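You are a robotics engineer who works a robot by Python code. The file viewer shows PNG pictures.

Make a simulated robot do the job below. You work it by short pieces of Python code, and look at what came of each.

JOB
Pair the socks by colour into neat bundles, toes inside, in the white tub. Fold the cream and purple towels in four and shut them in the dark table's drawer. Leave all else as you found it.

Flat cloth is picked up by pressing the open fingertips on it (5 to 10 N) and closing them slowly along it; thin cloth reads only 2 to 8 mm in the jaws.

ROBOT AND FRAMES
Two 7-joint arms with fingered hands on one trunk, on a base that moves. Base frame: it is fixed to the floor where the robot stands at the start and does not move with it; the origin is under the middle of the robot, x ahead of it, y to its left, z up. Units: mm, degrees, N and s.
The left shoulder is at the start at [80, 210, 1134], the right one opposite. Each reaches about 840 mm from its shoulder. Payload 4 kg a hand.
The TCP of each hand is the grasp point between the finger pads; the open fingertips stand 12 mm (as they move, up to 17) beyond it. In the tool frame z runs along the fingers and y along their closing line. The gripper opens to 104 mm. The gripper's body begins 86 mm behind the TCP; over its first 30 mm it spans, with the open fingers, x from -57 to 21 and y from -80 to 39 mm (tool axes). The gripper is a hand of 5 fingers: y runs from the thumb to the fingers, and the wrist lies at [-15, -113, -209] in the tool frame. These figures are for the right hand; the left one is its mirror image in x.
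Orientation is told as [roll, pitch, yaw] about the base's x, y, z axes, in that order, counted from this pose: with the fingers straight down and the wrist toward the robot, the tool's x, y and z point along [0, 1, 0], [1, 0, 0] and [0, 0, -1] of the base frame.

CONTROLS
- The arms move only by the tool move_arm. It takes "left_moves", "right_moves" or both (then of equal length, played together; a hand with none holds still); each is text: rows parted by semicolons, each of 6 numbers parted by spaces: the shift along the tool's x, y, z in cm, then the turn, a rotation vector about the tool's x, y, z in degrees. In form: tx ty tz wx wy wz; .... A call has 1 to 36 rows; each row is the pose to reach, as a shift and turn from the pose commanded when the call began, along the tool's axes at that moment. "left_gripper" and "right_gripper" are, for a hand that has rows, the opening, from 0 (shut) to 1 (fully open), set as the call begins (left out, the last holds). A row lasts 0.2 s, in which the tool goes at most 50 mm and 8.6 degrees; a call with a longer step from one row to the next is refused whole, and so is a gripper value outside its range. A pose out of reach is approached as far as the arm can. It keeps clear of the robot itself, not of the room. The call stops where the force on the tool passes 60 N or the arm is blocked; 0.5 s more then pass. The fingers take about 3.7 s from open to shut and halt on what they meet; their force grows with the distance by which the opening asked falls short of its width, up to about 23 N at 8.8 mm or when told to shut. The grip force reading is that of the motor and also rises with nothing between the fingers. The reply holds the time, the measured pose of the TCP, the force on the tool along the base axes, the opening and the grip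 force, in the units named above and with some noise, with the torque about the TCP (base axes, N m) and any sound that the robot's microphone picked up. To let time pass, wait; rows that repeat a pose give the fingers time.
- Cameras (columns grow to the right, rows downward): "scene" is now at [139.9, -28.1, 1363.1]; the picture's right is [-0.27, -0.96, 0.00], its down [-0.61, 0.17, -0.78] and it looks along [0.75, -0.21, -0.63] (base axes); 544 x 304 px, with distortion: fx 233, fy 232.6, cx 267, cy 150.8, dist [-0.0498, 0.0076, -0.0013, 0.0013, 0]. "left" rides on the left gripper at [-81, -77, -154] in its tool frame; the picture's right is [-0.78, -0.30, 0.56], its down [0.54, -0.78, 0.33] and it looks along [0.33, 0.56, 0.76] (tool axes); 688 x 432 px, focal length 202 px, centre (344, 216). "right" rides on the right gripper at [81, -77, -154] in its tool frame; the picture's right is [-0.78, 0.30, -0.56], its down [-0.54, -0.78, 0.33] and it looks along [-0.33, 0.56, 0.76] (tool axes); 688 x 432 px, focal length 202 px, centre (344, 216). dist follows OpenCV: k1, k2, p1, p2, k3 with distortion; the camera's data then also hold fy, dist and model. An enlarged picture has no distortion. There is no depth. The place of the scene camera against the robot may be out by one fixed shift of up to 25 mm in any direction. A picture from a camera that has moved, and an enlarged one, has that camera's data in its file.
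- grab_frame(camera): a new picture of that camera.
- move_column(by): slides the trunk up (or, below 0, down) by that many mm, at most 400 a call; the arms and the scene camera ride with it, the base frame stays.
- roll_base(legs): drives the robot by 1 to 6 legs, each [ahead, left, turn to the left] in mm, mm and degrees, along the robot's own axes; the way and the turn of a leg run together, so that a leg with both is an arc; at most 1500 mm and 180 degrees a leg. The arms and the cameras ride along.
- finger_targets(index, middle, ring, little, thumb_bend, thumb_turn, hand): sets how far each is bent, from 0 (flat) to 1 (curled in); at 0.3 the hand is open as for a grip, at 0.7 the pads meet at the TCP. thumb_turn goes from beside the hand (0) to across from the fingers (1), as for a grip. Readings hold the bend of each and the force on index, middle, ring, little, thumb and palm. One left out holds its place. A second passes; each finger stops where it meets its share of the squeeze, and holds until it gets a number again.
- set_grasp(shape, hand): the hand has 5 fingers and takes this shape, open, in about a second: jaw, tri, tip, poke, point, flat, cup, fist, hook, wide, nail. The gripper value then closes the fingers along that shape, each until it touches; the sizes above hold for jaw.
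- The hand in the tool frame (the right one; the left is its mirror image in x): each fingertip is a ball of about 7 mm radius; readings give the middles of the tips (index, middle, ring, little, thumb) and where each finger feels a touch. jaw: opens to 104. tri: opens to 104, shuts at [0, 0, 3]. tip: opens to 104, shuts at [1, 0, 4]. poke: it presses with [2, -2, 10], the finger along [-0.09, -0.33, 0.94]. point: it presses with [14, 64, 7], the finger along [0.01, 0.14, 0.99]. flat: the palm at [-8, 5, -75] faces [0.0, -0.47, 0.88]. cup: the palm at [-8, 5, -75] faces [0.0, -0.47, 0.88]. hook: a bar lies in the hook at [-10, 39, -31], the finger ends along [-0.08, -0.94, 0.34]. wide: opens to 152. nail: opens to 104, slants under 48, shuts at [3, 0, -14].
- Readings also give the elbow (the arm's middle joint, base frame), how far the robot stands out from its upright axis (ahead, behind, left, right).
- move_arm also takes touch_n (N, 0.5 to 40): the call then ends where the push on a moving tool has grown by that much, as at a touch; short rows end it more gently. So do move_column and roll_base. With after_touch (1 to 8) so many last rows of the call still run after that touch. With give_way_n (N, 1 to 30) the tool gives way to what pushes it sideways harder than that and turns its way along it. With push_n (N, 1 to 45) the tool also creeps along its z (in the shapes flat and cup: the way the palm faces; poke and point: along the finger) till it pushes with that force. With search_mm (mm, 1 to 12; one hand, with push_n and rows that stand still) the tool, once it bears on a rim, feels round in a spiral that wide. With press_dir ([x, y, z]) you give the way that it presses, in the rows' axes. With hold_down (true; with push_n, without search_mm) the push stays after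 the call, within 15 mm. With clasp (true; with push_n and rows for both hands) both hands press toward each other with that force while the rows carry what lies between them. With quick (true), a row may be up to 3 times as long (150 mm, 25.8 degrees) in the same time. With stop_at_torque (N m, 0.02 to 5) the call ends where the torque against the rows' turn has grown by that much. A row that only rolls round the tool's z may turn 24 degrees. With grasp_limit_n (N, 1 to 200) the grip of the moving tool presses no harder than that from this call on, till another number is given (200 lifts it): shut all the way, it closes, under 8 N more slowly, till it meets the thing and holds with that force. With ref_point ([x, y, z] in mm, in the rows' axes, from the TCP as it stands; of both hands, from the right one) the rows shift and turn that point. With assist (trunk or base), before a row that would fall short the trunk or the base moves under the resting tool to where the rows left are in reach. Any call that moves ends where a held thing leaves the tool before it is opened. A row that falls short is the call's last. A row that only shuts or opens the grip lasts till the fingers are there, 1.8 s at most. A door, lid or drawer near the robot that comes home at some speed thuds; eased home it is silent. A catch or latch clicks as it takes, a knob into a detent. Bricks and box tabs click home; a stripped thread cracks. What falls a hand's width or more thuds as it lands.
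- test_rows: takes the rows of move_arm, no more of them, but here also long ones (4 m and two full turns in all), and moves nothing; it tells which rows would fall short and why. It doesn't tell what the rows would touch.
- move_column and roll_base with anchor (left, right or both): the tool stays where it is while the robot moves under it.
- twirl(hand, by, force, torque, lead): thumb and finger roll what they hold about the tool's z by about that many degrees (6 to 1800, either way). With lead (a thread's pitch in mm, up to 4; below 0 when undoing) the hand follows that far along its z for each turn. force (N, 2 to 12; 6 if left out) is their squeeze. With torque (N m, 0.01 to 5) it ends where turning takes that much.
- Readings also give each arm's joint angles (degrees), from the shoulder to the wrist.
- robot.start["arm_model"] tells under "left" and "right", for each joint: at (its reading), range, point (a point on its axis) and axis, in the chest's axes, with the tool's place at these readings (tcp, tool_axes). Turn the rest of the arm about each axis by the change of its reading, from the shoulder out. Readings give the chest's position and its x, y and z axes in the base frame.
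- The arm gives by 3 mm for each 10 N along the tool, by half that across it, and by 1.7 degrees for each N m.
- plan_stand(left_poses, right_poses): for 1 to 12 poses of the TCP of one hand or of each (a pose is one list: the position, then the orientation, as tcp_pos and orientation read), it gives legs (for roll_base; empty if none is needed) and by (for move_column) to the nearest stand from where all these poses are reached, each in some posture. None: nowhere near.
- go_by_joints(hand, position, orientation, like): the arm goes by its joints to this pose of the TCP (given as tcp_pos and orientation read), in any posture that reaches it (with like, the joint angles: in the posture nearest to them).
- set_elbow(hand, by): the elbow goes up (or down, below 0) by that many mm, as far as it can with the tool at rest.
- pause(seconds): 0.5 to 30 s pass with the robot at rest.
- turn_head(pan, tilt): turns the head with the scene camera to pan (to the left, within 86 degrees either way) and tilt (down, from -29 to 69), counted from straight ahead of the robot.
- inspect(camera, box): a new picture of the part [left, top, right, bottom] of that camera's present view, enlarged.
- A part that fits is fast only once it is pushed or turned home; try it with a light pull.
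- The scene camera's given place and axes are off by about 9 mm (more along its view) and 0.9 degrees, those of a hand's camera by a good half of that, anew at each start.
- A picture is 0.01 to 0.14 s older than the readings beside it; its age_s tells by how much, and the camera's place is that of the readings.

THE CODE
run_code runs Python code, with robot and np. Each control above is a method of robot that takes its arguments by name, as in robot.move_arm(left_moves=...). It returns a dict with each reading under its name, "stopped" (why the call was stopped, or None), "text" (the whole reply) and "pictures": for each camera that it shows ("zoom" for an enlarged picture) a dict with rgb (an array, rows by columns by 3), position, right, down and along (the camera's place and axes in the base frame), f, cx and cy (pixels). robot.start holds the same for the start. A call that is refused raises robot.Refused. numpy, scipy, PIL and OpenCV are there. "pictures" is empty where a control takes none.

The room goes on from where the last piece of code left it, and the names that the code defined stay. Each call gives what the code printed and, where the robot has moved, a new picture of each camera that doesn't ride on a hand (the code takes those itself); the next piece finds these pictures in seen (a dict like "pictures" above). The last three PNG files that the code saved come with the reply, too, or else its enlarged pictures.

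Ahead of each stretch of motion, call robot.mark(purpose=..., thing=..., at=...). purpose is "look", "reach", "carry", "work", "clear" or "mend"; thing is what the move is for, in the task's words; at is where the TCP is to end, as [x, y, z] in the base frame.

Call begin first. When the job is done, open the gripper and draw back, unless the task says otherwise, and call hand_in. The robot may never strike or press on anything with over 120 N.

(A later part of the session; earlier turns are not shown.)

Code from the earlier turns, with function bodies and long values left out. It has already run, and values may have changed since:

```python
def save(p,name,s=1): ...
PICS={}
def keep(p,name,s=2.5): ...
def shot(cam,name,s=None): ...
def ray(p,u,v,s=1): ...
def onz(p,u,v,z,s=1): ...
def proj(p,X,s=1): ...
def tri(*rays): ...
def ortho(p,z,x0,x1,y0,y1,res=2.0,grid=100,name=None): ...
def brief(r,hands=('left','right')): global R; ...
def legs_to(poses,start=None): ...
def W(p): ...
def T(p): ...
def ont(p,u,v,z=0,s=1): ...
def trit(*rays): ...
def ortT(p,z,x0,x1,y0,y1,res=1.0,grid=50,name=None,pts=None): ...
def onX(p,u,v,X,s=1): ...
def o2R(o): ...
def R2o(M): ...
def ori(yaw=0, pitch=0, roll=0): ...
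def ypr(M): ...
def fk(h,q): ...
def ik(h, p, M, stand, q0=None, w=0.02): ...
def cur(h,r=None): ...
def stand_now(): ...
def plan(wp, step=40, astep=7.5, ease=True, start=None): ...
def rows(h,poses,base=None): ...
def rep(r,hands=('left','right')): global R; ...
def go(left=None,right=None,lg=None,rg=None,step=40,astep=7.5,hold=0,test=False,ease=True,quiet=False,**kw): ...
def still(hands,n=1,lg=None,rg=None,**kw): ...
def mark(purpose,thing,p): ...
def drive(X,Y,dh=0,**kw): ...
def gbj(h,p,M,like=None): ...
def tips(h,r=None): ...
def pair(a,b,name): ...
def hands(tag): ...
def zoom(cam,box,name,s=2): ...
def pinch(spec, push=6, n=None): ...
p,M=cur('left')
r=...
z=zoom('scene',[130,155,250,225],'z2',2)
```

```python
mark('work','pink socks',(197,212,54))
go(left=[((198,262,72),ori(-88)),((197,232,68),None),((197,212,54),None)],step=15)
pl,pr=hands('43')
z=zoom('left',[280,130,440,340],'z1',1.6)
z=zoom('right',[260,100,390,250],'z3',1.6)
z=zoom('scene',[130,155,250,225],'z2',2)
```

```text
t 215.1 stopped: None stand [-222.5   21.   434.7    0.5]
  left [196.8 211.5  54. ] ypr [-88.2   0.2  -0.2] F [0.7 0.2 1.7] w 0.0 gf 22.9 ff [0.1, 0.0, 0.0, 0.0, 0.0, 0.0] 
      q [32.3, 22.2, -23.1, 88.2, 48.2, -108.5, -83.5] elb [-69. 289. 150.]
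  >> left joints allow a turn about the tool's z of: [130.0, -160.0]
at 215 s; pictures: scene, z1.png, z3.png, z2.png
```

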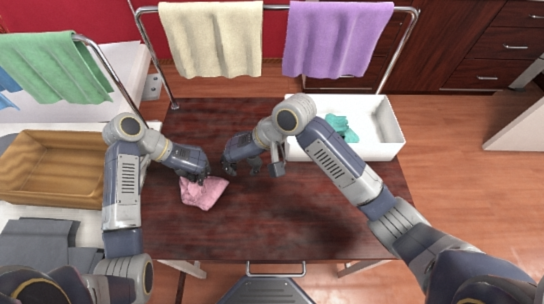

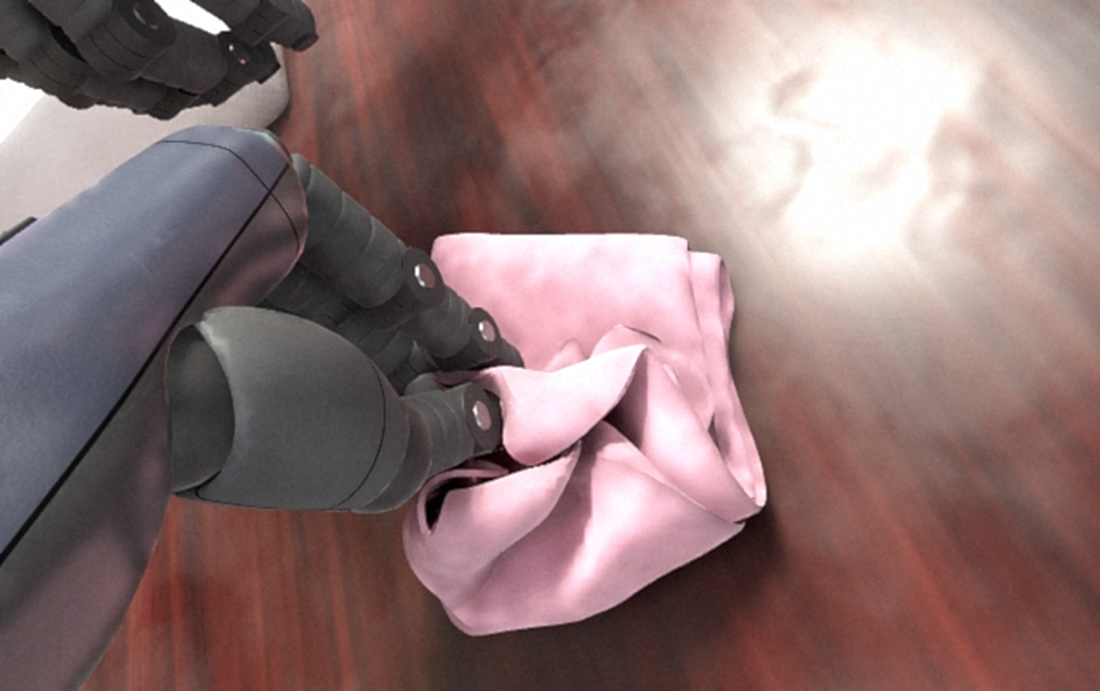

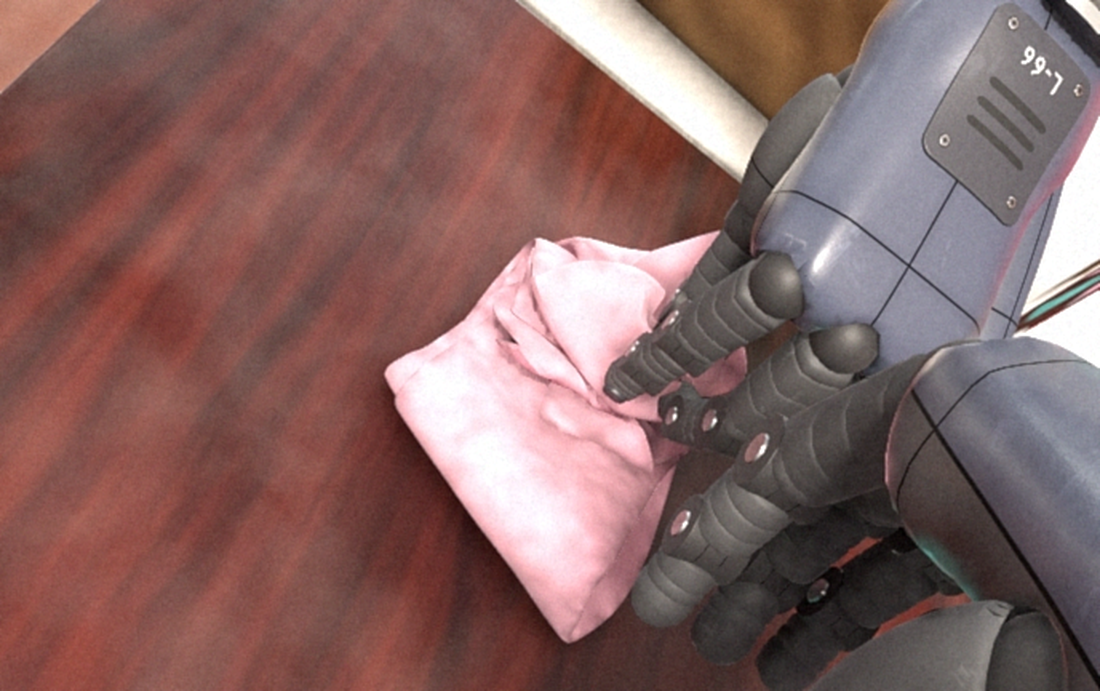

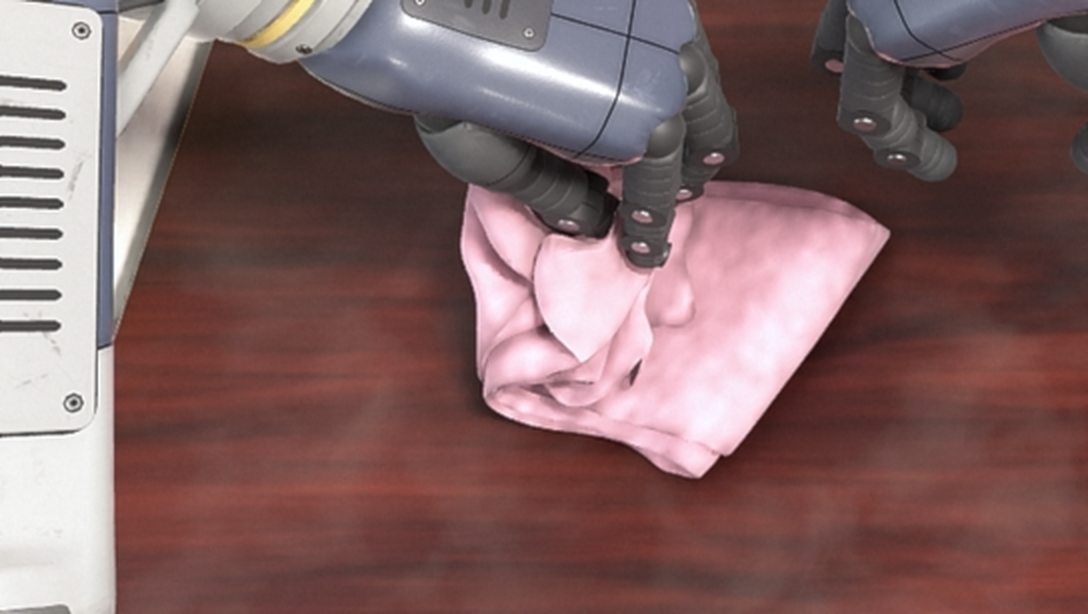

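```python
mark('clear','pink socks',(205,330,110))
go(left=[((197,206,45),ori(-88))],right=[((196,15,112),ori(86))],step=25)
go(left=[((197,202,43),ori(-88)),((197,172,41),None),((197,146,48),None)],lg=0.3,step=8)
go(left=[((197,160,92),ori(-86)),((195,260,115),ori(-70)),((180,365,115),ori(-50))],step=38)
pl,pr=hands('44')
z=zoom('left',[300,60,470,260],'z1',1.6)
z=zoom('scene',[150,155,250,225],'z2',2)
ortT(z,18,100,300,90,320,0.3,25,'o1.png');
```

```text
t 216.6 stopped: None stand [-222.6   20.7  434.7    0.5]
  left [196.8 205.8  45.1] ypr [-88.3   0.2  -0.1] F [ 0.8  1.2 -0.4] w 0.0 gf 23.1 ff [0.1, 0.0, 0.0, 0.0, 0.0, 0.0] 
      q [31.8, 21.3, -23.4, 87.5, 47.6, -106.9, -84.0] elb [-73. 286. 149.]
  right [196.   14.7 111.9] ypr [86.   0.1  0.3] F [ 0.3 -0.5  0.6] w 35.1 gf 0.0 ff [0.0, 0.0, 0.0, 0.1, 0.0, 0.1] 
      q [23.2, 34.0, -51.5, 95.3, 56.4, -89.1, -43.5] elb [  -5. -265.  179.]
  >> left joints allow a turn about the tool's z of: [140.0, -160.0] | right joints allow a turn about the tool's z of: [120.0, -150.0]
t 219.2 stopped: None stand [-222.6   20.5  434.7    0.5]
  left [197.2 146.   47.9] ypr [-87.8  -0.4  -0.2] F [-1.1  0.3 -0.2] w 30.8 gf 0.0 ff [0.0, 0.0, 0.0, 0.0, 0.0, 0.0] 
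      q [24.6, 20.0, -26.0, 90.3, 46.4, -101.7, -75.1] elb [-72. 274. 147.]
  >> left joints allow a turn about the tool's z of: [130.0, -150.0]
t 221.7 stopped: None stand [-222.7   21.3  434.7    0.5]
  left [179.3 366.  114.2] ypr [-50.    0.4  -0.1] F [-1.1 -0.5  0.6] w 30.8 gf 0.1 ff [0.0, 0.0, 0.0, 0.0, 0.0, 0.1] 
      q [47.6, 24.0, -7.8, 97.2, 45.1, -113.4, -69.2] elb [-78. 310. 153.]
  >> left joints allow a turn about the tool's z of: [150.0, -140.0]
at 222 s; pictures: scene, z1.png, z2.png, o1.png
```

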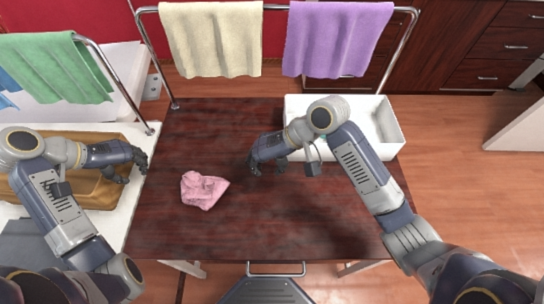

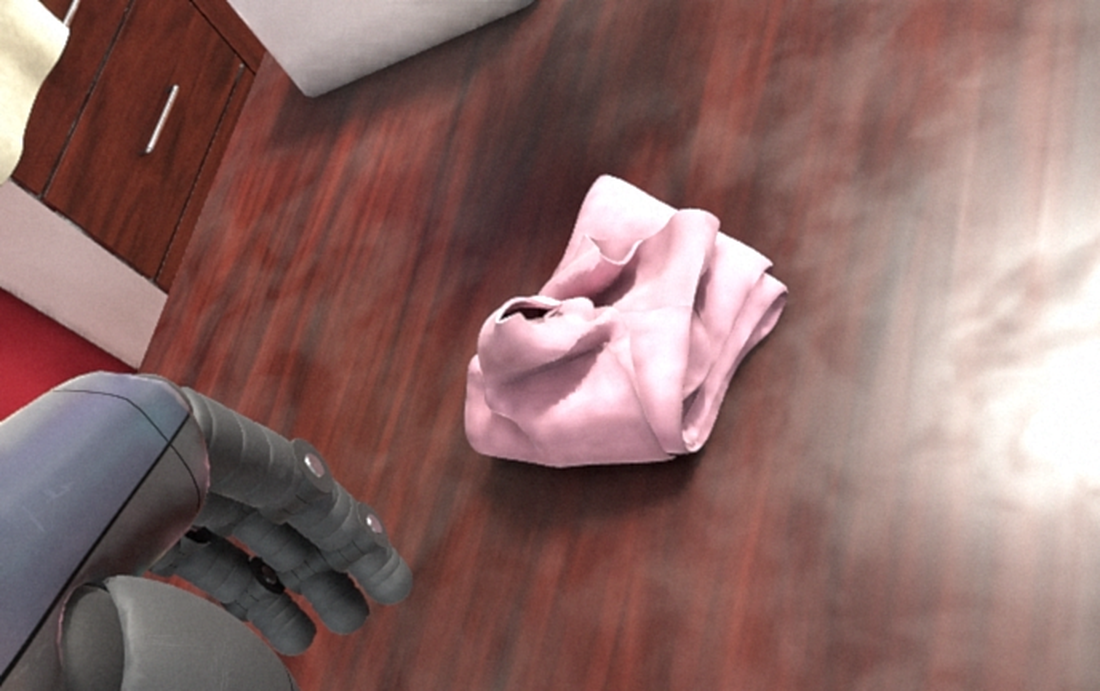

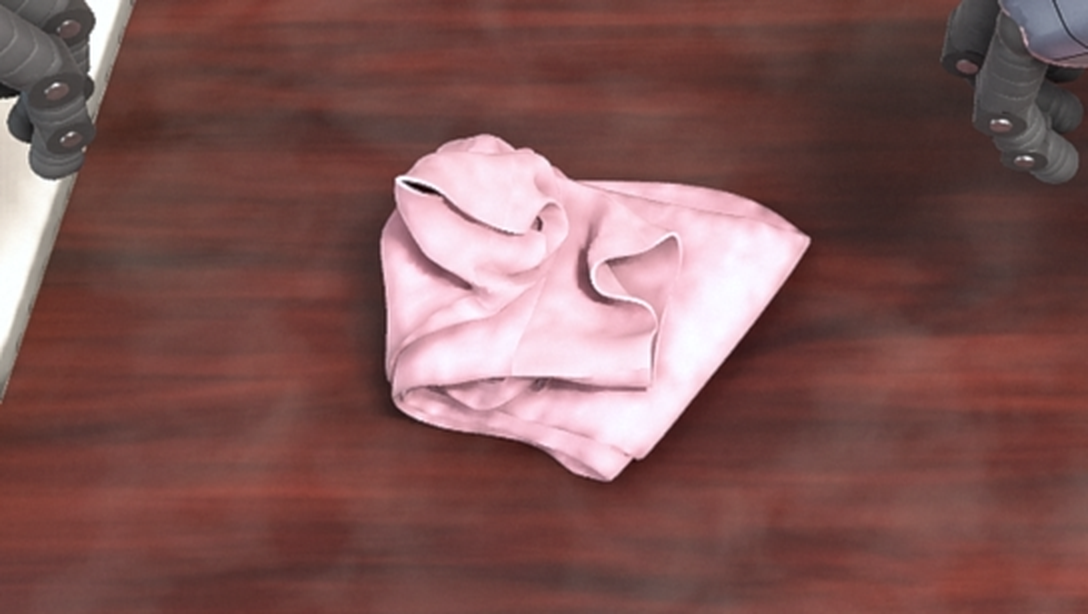

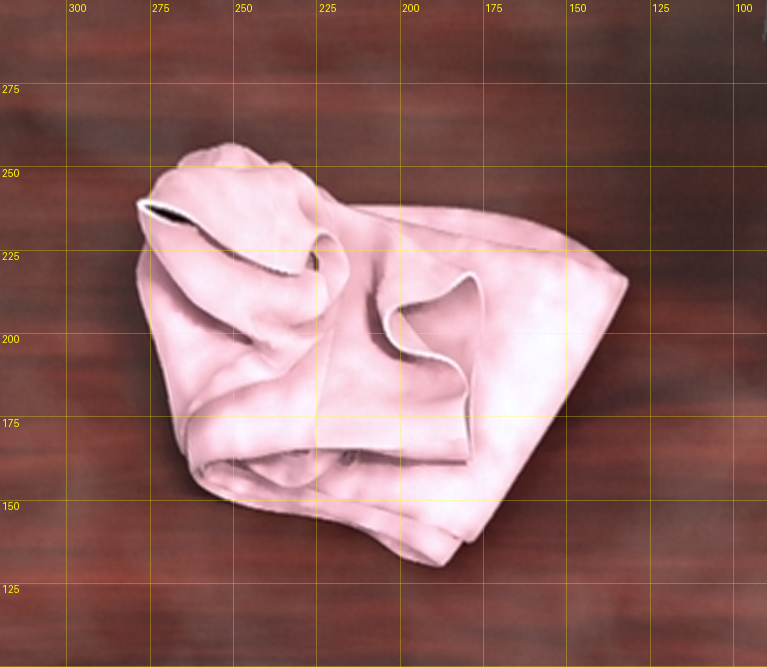

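```python
a=zoom('right',[270,90,390,210],'z3',1.8)
b=PICS['z1']; c=PICS['z2']
print('tip',trit(ray(b,497,318,1.6),ray(c,397,180,2)))
print('other',trit(ray(b,592,303,1.6),ray(c,555,205,2)),trit(ray(b,560,300,1.6),ray(c,520,232,2)))
print('upper cuff',trit(ray(b,588,238,1.6),ray(c,677,235,2)),trit(ray(b,715,213,1.6),ray(c,650,388,2)))
```

```text
tip (array([194.9, 244.7,  99. ]), [0.6, 0.6])
other (array([197.3, 207.2,  56.2]), [10.0, 10.0]) (array([193.7, 215.2,  66.3]), [0.1, 0.1])
upper cuff (array([201.7, 170.1,  46.6]), [0.9, 0.9]) (array([149.2, 171.3,  48.1]), [0.3, 0.3])
at 222 s; pictures: z3.png
```

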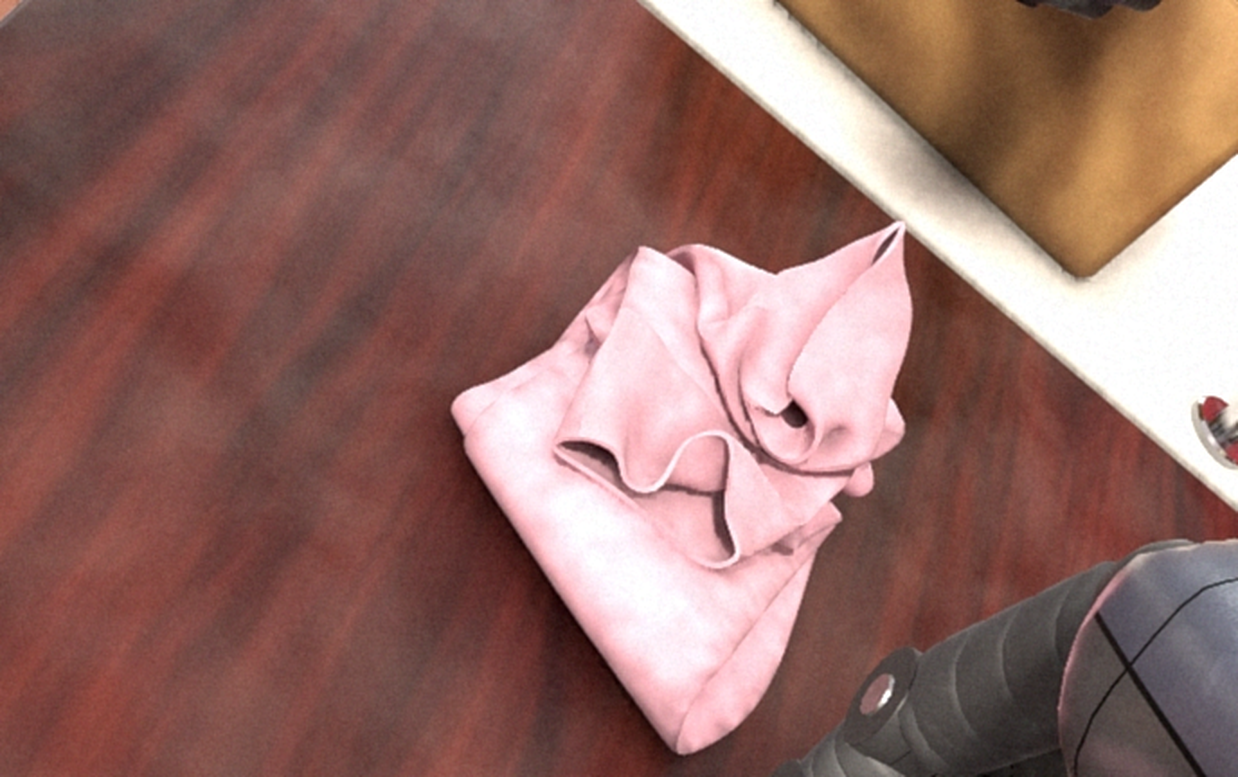

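```python
print('tip',trit(ray(b,497,318,1.6),ray(c,397,180,2),ray(a,902,224,1.8)),trit(ray(c,397,180,2),ray(a,902,224,1.8)))
print('upper',trit(ray(b,715,213,1.6),ray(c,650,388,2),ray(a,555,455,1.8)),trit(ray(c,650,388,2),ray(a,555,455,1.8)))
print('corner',trit(ray(c,808,238,2),ray(a,683,752,1.8)))
```

```text
tip (array([196.6, 244.1,  96.6]), [1.1, 1.7, 1.3]) (array([197.8, 246.9,  93.6]), [0.6, 0.6])
upper (array([152.3, 168.7,  42.3]), [2.4, 4.1, 3.6]) (array([156.2, 175.6,  31.3]), [0.2, 0.2])
corner (array([220.4, 133.6,  11.8]), [0.7, 0.7])
at 222 s; pictures: none, as the robot has not moved
```

```python
mark('mend','pink sock bundle',(200,240,78))
go(right=[((199,160,130),ori(88)),((200,236,118),None),((200,240,78),None)],left=[((140,368,128),ori(-38)),((105,366,138),ori(-27)),((95,365,140),ori(-24))],rg=0.5,step=32)
still(['right'],n=10,rg=0)
go(right=[((200,222,72),ori(88)),((200,203,56),None)],step=10)
pl,pr=hands('45')
z=zoom('right',[250,170,420,380],'z1',1.6)
z=zoom('left',[380,80,560,260],'z2',1.6)
```

```text
t 224.4 stopped: None stand [-223.1   21.8  435.2    0.5]
  left [ 95.2 364.8 140.2] ypr [-24.   -0.    0.2] F [-1.3 -0.4 -0.6] w 30.8 gf 0.0 ff [0.1, 0.1, 0.0, 0.0, 0.0, 0.1] 
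      q [53.8, 9.1, -0.5, 122.6, 40.7, -115.5, -54.2] elb [-130.  253.  136.]
  right [200.2 240.4  78.1] ypr [88.   0.1 -0.1] F [-0.5 -1.1  0.3] w 51.5 gf 0.0 ff [0.0, 0.0, 0.0, 0.1, 0.0, 0.1] 
      q [-17.2, 50.1, -49.8, 61.6, 54.3, -64.7, -30.9] elb [  71. -138.  233.]
  >> left joints allow a turn about the tool's z of: [0.0, -100.0] | right joints allow a turn about the tool's z of: [140.0, -50.0]
t 228.7 stopped: None stand [-222.9   21.8  435.2    0.5]
  right [200.3 240.3  78.3] ypr [88.   0.1 -0.1] F [-0.4 -1.2  0.2] w 0.0 gf 23.0 ff [0.1, 0.0, 0.0, 0.0, 0.0, 0.0] 
      q [-17.2, 50.1, -49.8, 61.7, 54.3, -64.7, -30.8] elb [  71. -138.  233.]
  >> right joints allow a turn about the tool's z of: [140.0, -50.0]
t 230.4 stopped: None stand [-222.8   21.6  433.8    0.5]
  right [200.3 203.4  56.3] ypr [87.9  0.1 -0.1] F [-0.6 -0.6  0.5] w 0.0 gf 23.1 ff [0.0, 0.0, 0.1, 0.0, 0.1, 0.0] 
      q [-10.2, 45.2, -52.4, 66.7, 54.0, -64.9, -33.7] elb [  59. -168.  214.]
  >> right joints allow a turn about the tool's z of: [160.0, -60.0]
at 232 s; pictures: scene, h45.png, z1.png, z2.png
```

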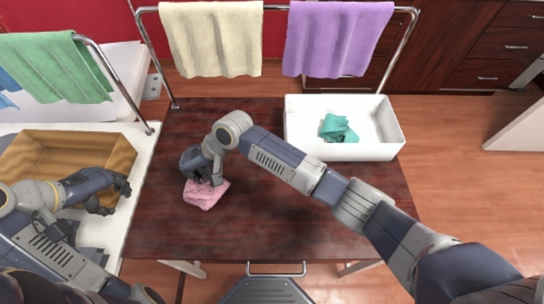

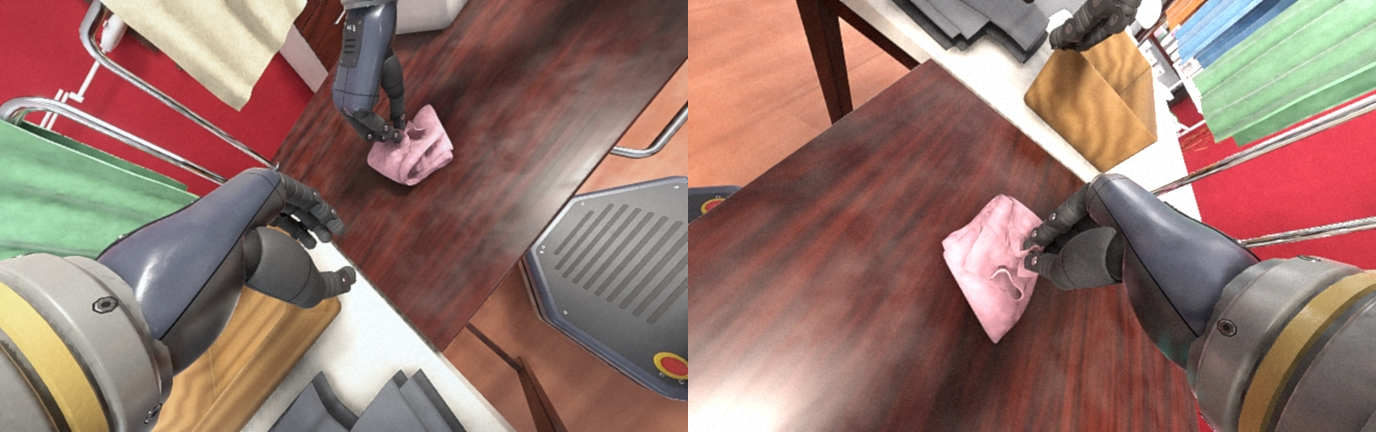

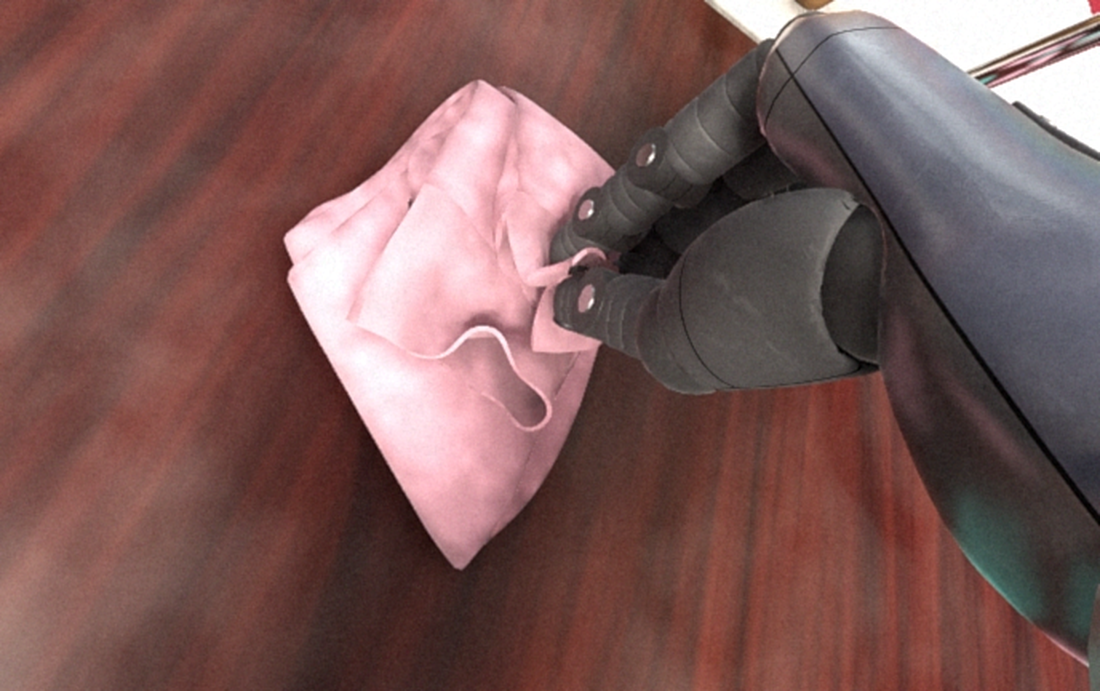

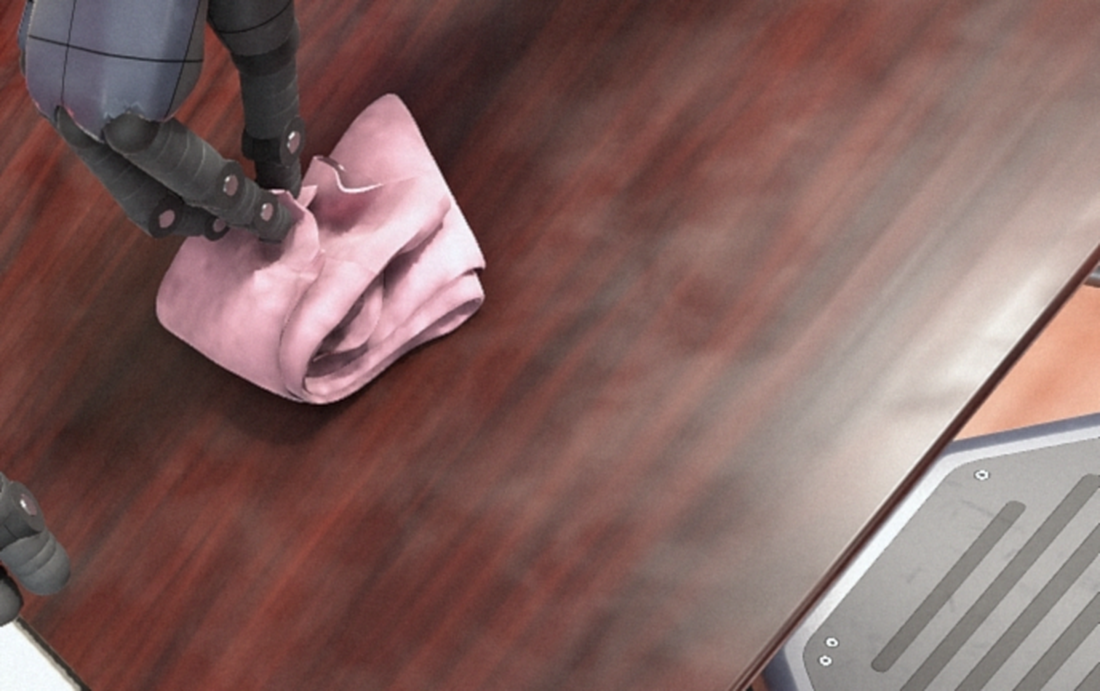

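```python
mark('clear','pink sock bundle',(198,160,50))
go(right=[((200,196,50),ori(88)),((199,172,46),None),((198,152,47),None)],rg=0.25,step=8)
mark('reach','pink sock bundle',(191,240,70))
go(right=[((197,160,82),ori(88)),((193,205,92),ori(90,-5)),((191,238,78),ori(92,-9))],rg=0.64,step=16)
pl,pr=hands('46')
z=zoom('right',[250,170,420,380],'z1',1.6)
z=zoom('left',[330,80,480,210],'z2',1.6)
ortT(pl,20,100,300,90,320,0.3,25,'o1.png');
```

```text
t 234.5 stopped: None stand [-223.    21.5  433.9    0.5]
  right [197.6 151.1  47. ] ypr [88.   0.1 -0.1] F [ 0.5 -0.6  0.3] w 27.7 gf 0.0 ff [0.0, 0.0, 0.0, 0.1, 0.1, 0.0] 
      q [-0.6, 38.9, -53.3, 74.7, 52.6, -68.8, -38.2] elb [  34. -203.  193.]
  >> right joints allow a turn about the tool's z of: [190.0, -80.0]
t 236.9 stopped: None stand [-222.9   22.1  433.9    0.5]
  right [190.7 239.   78.3] ypr [92.5 -9.3  0.2] F [ 0.4 -0.9  0.5] w 65.1 gf 0.2 ff [0.0, 0.0, 0.1, 0.0, 0.0, 0.0] 
      q [-22.5, 56.1, -51.3, 55.4, 54.6, -72.2, -30.8] elb [  85. -110.  256.]
  >> right joints allow a turn about the tool's z of: [120.0, -40.0]
at 237 s; pictures: scene, z1.png, z2.png, o1.png
```

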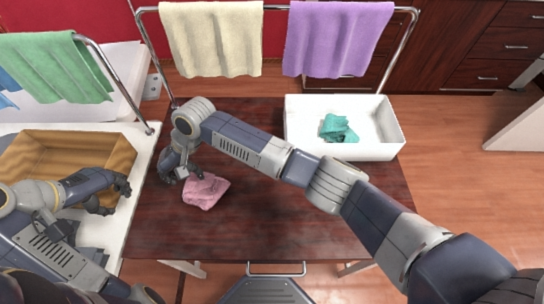

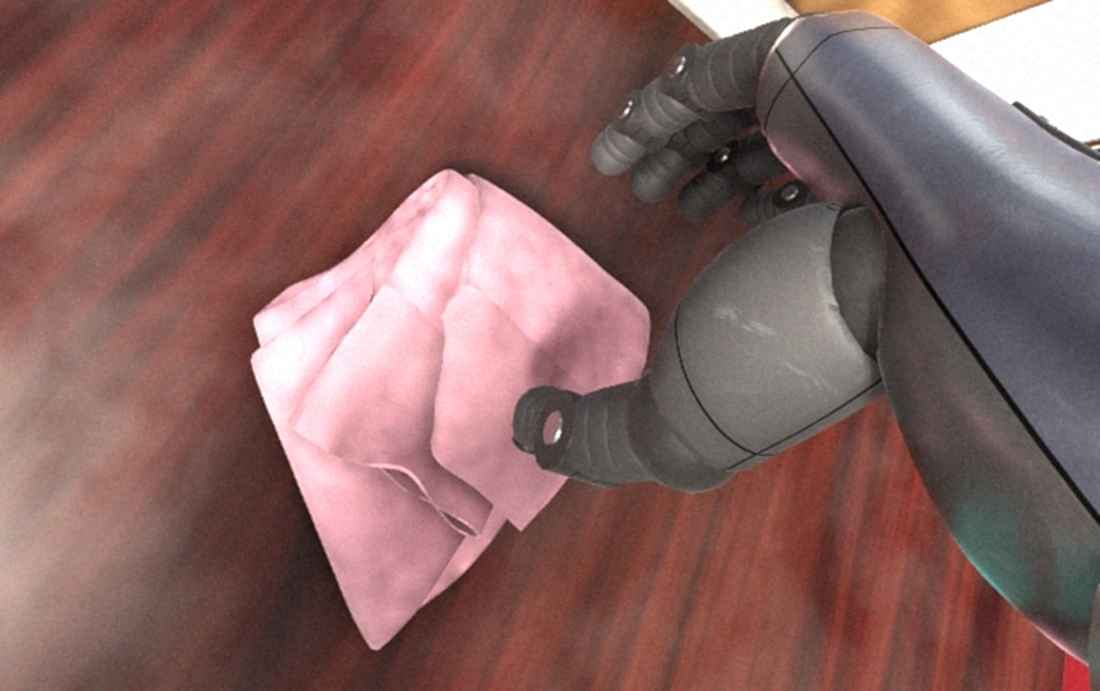

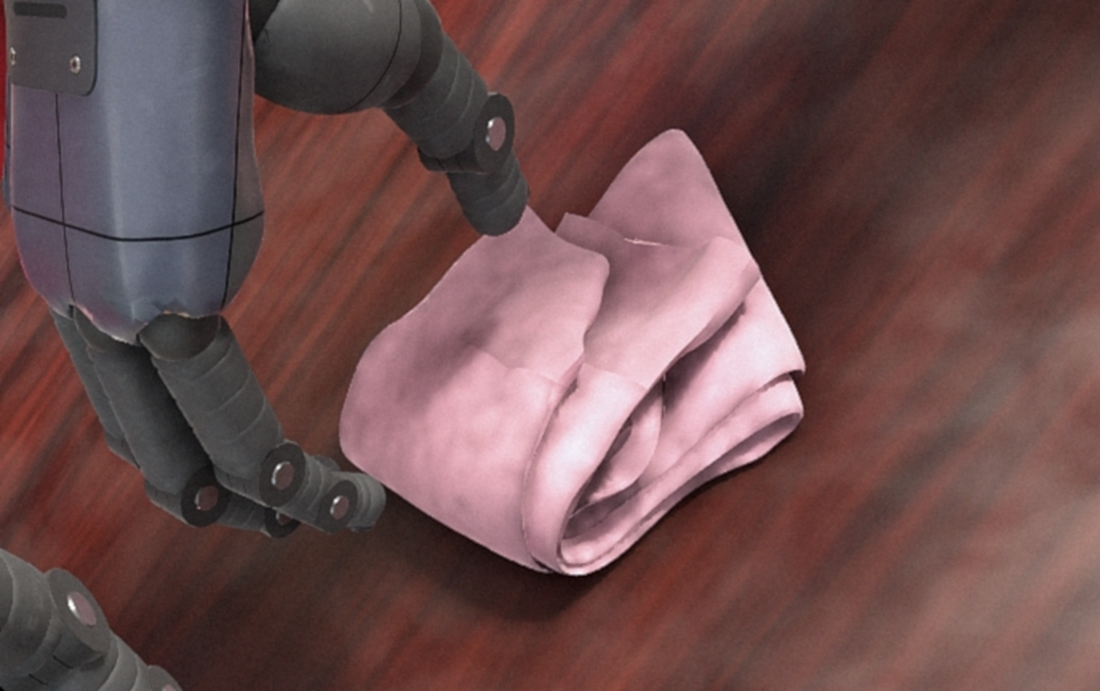

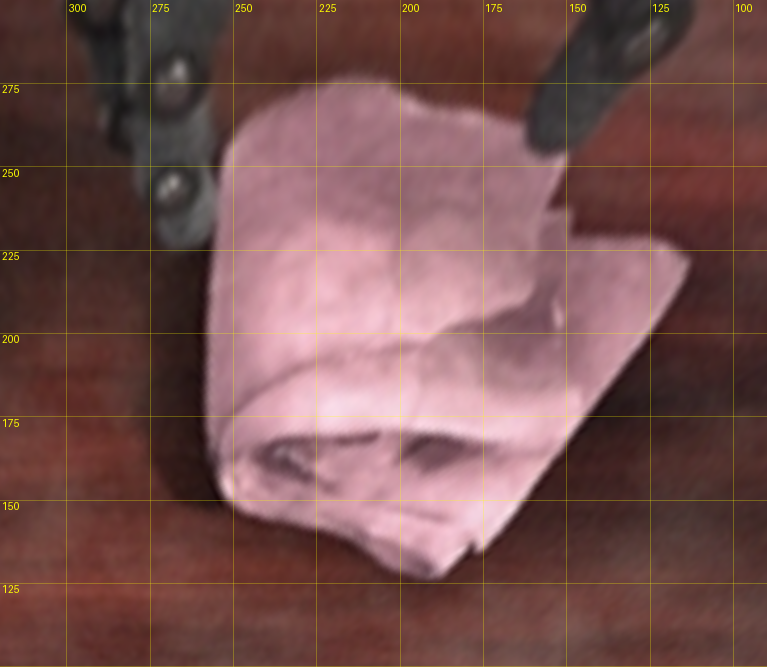

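```python
mark('reach','pink sock bundle',(194,238,20))
go(right=[((194,238,45),ori(91,-9)),((194,238,23),None)],step=16)
still(['right'],n=4,push_n=5)
mark('work','pink sock bundle',(194,210,24))
p,M=cur('right'); N=14
r=robot.move_arm(right_moves=rows('right',[(p+np.array([0,-28,3])*min(1,(i+1)/12),M) for i in range(N)]),right_gripper=0,push_n=4); rep(r,['right'])
mark('carry','pink sock bundle',(250,-20,232))
go(right=[((194,206,70),ori(88,-9)),((205,150,175),ori(62,-7)),((250,-20,232),ori(22,-3))],step=30)
pl,pr=hands('47')
z=zoom('right',[270,170,440,380],'z1',1.6)
z=zoom('scene',[230,80,370,190],'z2',2)
```

```text
t 238.4 stopped: None stand [-223.1   21.8  434.8    0.5]
  right [194.7 237.3  22.9] ypr [90.6 -8.8  0. ] F [ 0.8 -0.9  0.1] w 65.5 gf 0.0 ff [0.0, 0.0, 0.0, 0.0, 0.1, 0.1] 
      q [-23.2, 52.5, -53.0, 49.5, 54.4, -63.9, -33.6] elb [  73. -112.  243.]
  >> right joints allow a turn about the tool's z of: [110.0, -30.0]
t 239.5 stopped: None stand [-223.5   21.4  434.9    0.5]
  right [194.8 237.3  19.4] ypr [90.7 -8.7 -0.1] F [ 0.9 -1.8  4.8] w 69.8 gf 0.0 ff [2.1, 0.6, 0.0, 0.1, 0.0, 0.0] 
      q [-23.4, 52.2, -52.8, 48.9, 54.5, -63.3, -34.2] elb [  72. -112.  242.]
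  >> right joints allow a turn about the tool's z of: [110.0, -30.0]
t 242.9 stopped: None stand [-223.6   21.7  434.8    0.5]
  right [193.6 210.6  21.2] ypr [90.7 -8.7 -0.1] F [-0.1  0.4  4.5] w 1.6 gf 22.6 ff [0.1, 0.0, 0.1, 0.0, 0.0, 0.0] 
      q [-17.8, 49.0, -53.7, 56.0, 52.7, -66.0, -34.0] elb [  68. -137.  229.]
  >> right joints allow a turn about the tool's z of: [120.0, -40.0]
t 246.7 stopped: None stand [-223.    21.   434.6    0.5]
  right [250.9 -21.9 230.8] ypr [22.2 -3.2 -0.1] F [ 1.  -0.6 -0.7] w 0.0 gf 22.6 ff [0.0, 0.1, 0.0, 0.1, 0.0, 0.0] 
      q [13.2, 48.2, -43.5, 106.9, 27.7, -105.4, 24.3] elb [  61. -250.  224.]
  >> right joints allow a turn about the tool's z of: [150.0, -190.0]
at 250 s; pictures: scene, h47.png, z1.png, z2.png
```

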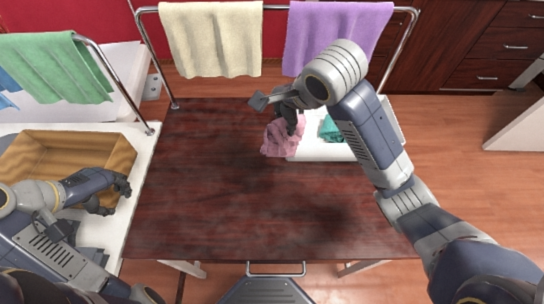

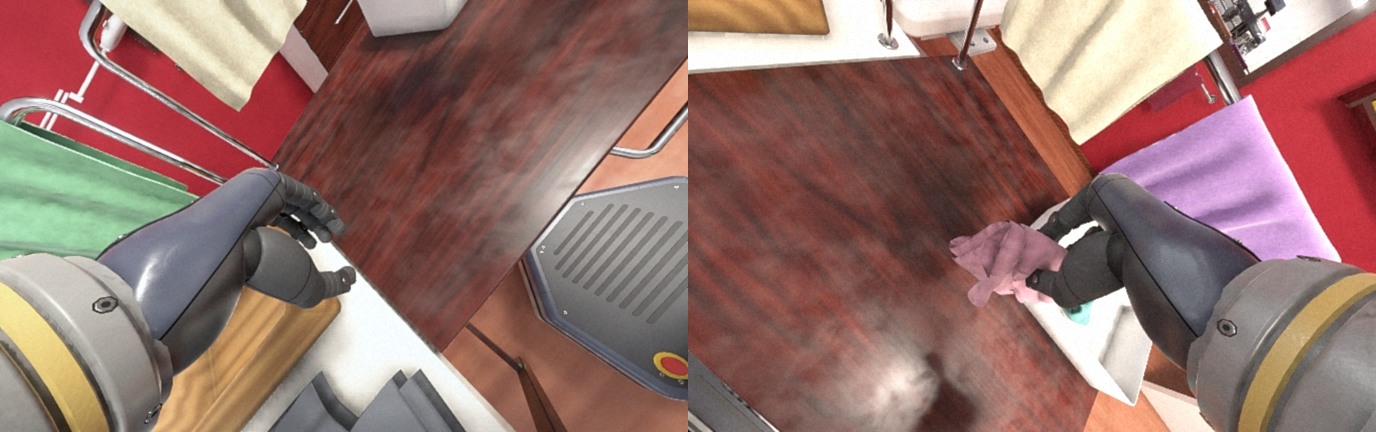

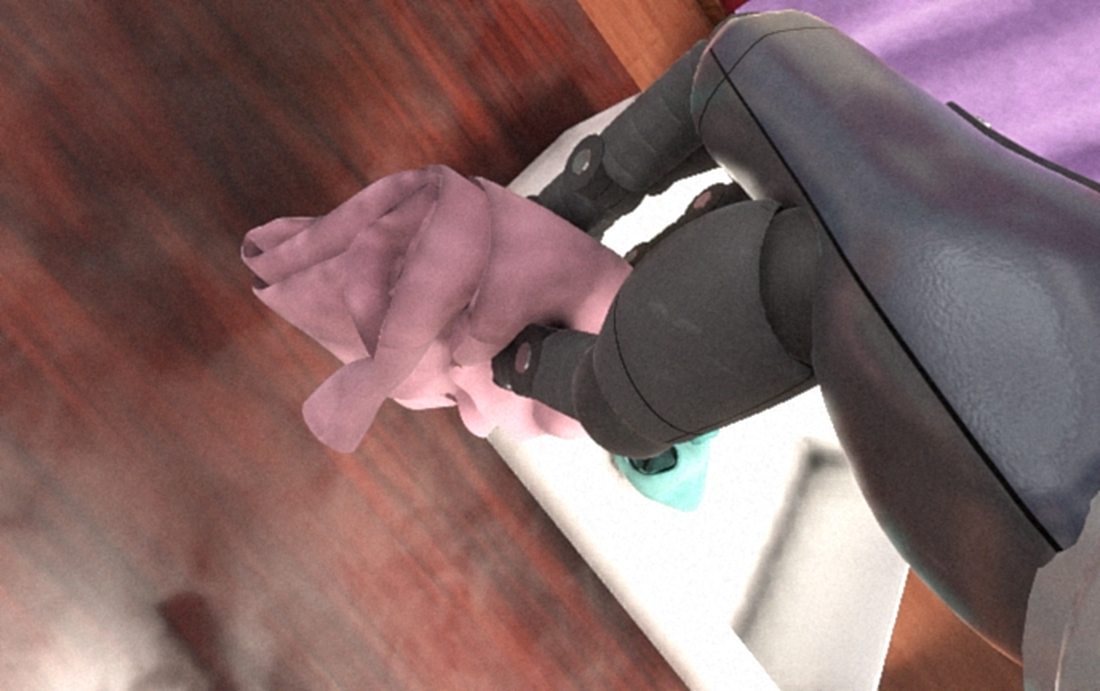

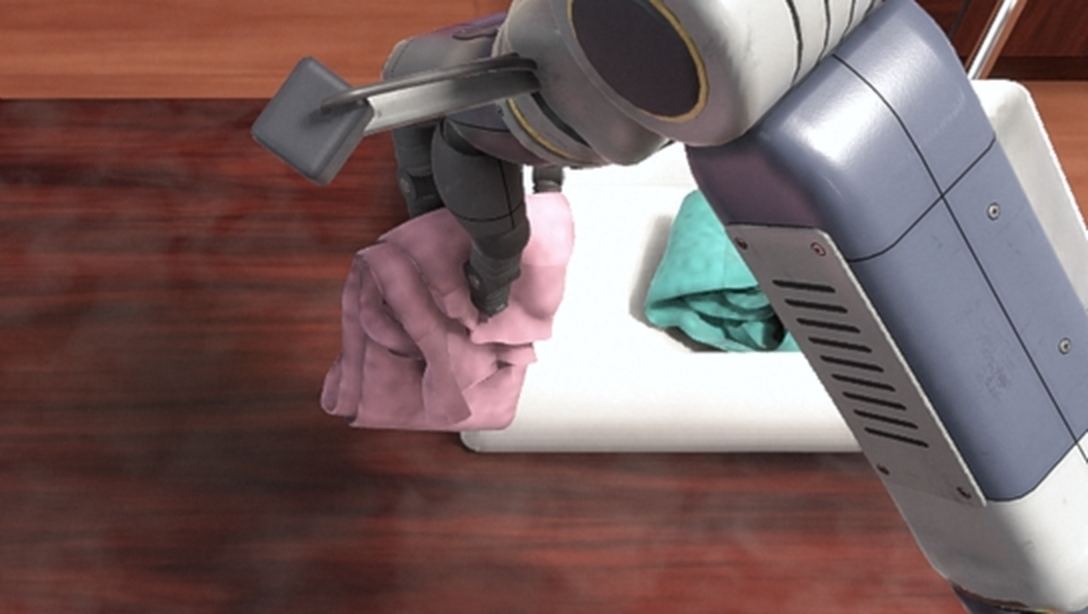

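```python
mark('carry','pink sock bundle',(430,-112,38))
wp=[((325,-95,238),ori(20,-8)),((372,-128,195),ori(20,-15)),((376,-130,108),ori(20,-18)),((404,-121,66),ori(20,-14)),((428,-113,40),ori(20,-6))]
go(right=wp,step=24)
pl,pr=hands('48')
z=zoom('right',[250,150,440,380],'z1',1.6)
z=zoom('scene',[275,85,375,160],'z2',2)
```

```text
t 254.6 stopped: None stand [-222.5   20.8  434.7    0.5]
  right [ 428.6 -113.5   40.1] ypr [19.9 -5.9  0.1] F [-0.8 -0.5  0.1] w 0.0 gf 22.9 ff [0.1, 0.1, 0.1, 0.0, 0.0, 0.1] 
      q [14.0, 48.9, -39.3, 52.4, 30.6, -62.3, -3.9] elb [  62. -252.  226.]
  >> right joints allow a turn about the tool's z of: [90.0, -50.0]
at 258 s; pictures: scene, h48.png, z1.png, z2.png
```

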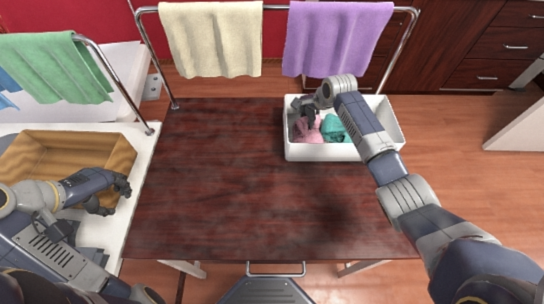

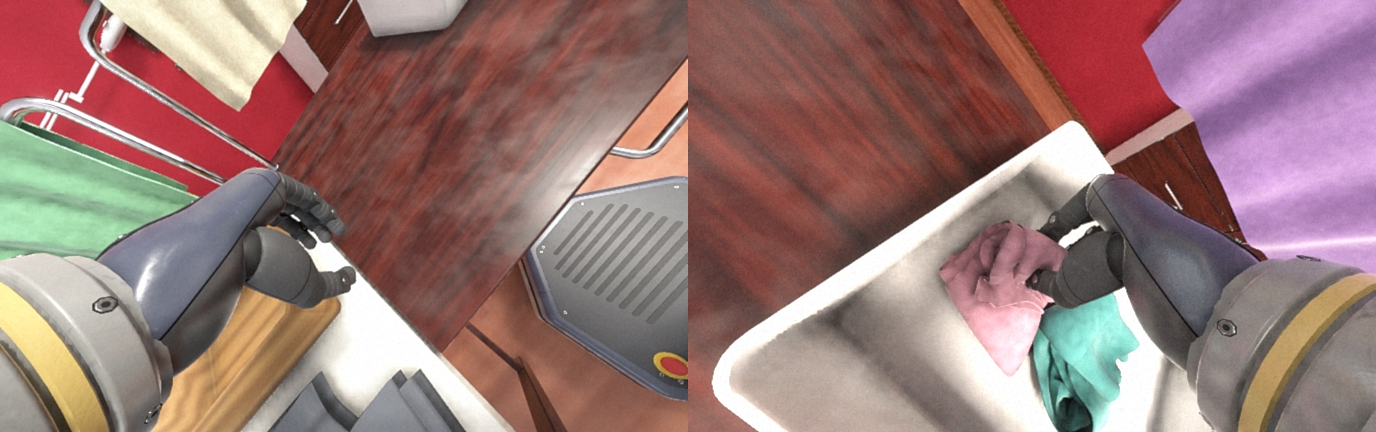

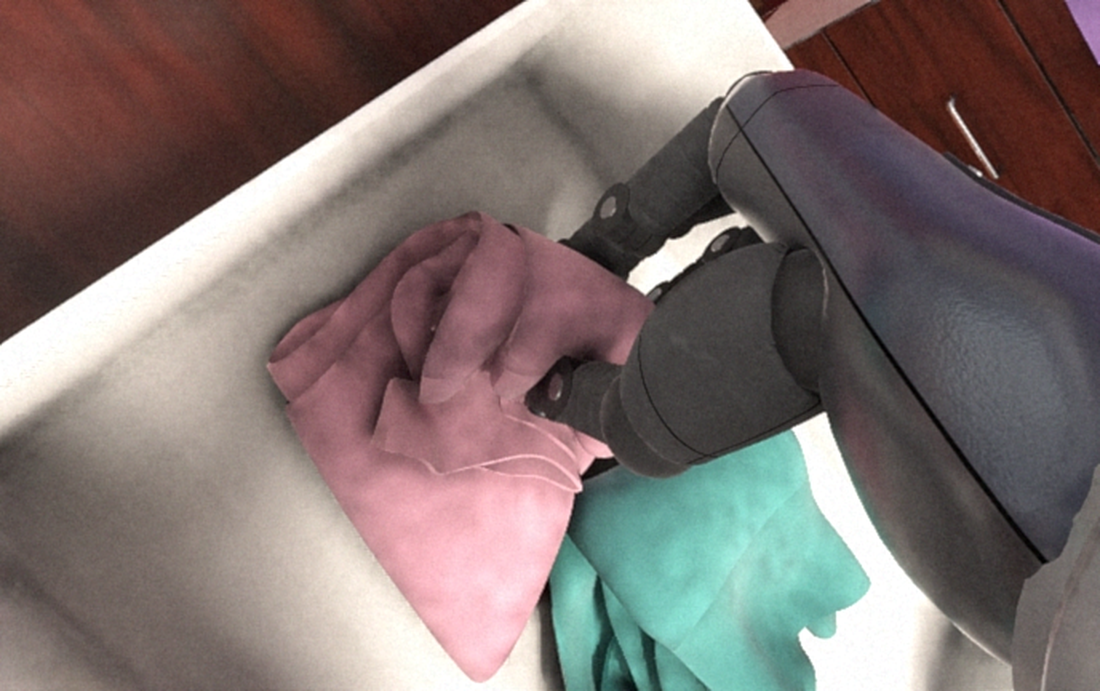

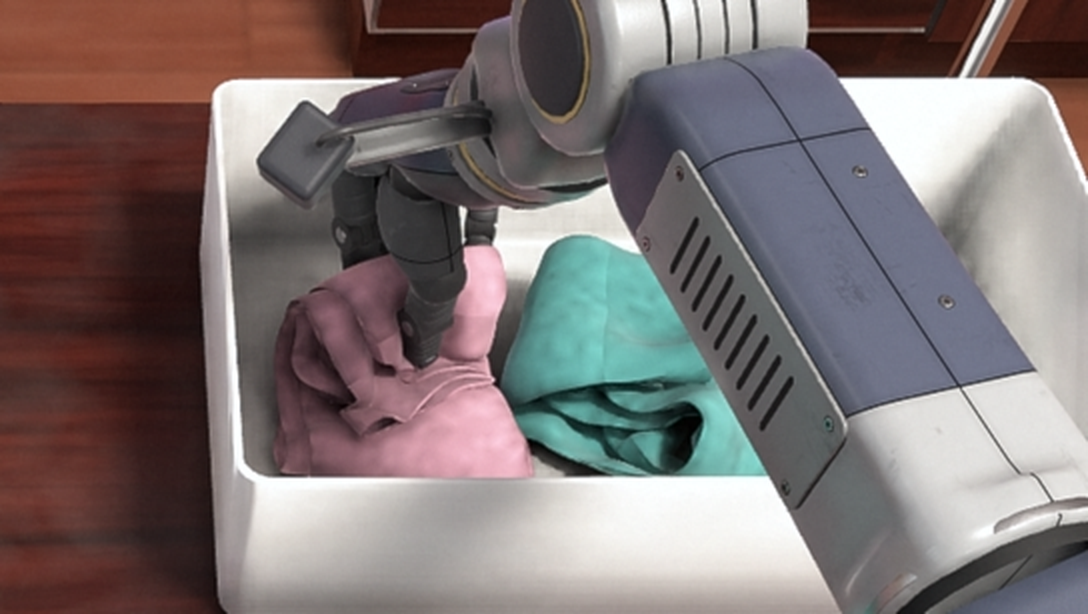

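```python
mark('clear','pink sock bundle',(270,-110,200))
p,M=cur('right'); N=8
r=robot.move_arm(right_moves=rows('right',[(p+np.array([10,4,-4])*min(1,(i+1)/6),M) for i in range(N)]),right_gripper=0.42); rep(r,['right'])
go(right=[((434,-110,100),ori(18,0)),((385,-125,178),ori(12)),((260,-190,200),ori(0))],step=32)
pl,pr=hands('49')
z=zoom('scene',[275,85,375,160],'z2',2)
z=zoom('right',[240,80,460,260],'z1',1.8)
```

```text
t 260.1 stopped: None stand [-222.5   20.8  434.7    0.5]
  right [ 438.5 -109.1   35.7] ypr [19.7 -5.9  0.1] F [-0.7 -1.2 -0.1] w 37.8 gf 1.0 ff [0.1, 0.0, 0.1, 0.1, 0.0, 0.0] 
      q [12.0, 50.5, -38.8, 48.1, 31.2, -60.2, -4.2] elb [  70. -247.  232.]
  >> right joints allow a turn about the tool's z of: [80.0, -40.0]
t 263.2 stopped: None stand [-223.2   20.5  434.2    0.5]
  right [ 260.4 -191.2  200.2] ypr [-0.   0.2  0.1] F [ 1.  -0.5  0.7] w 41.3 gf 0.1 ff [0.0, 0.1, 0.0, 0.0, 0.1, 0.0] 
      q [36.5, 34.1, -39.9, 114.7, 18.1, -102.1, 16.0] elb [ -26. -292.  177.]
  >> right joints allow a turn about the tool's z of: [30.0, -210.0]
at 263 s; pictures: scene, h49.png, z2.png, z1.png
```

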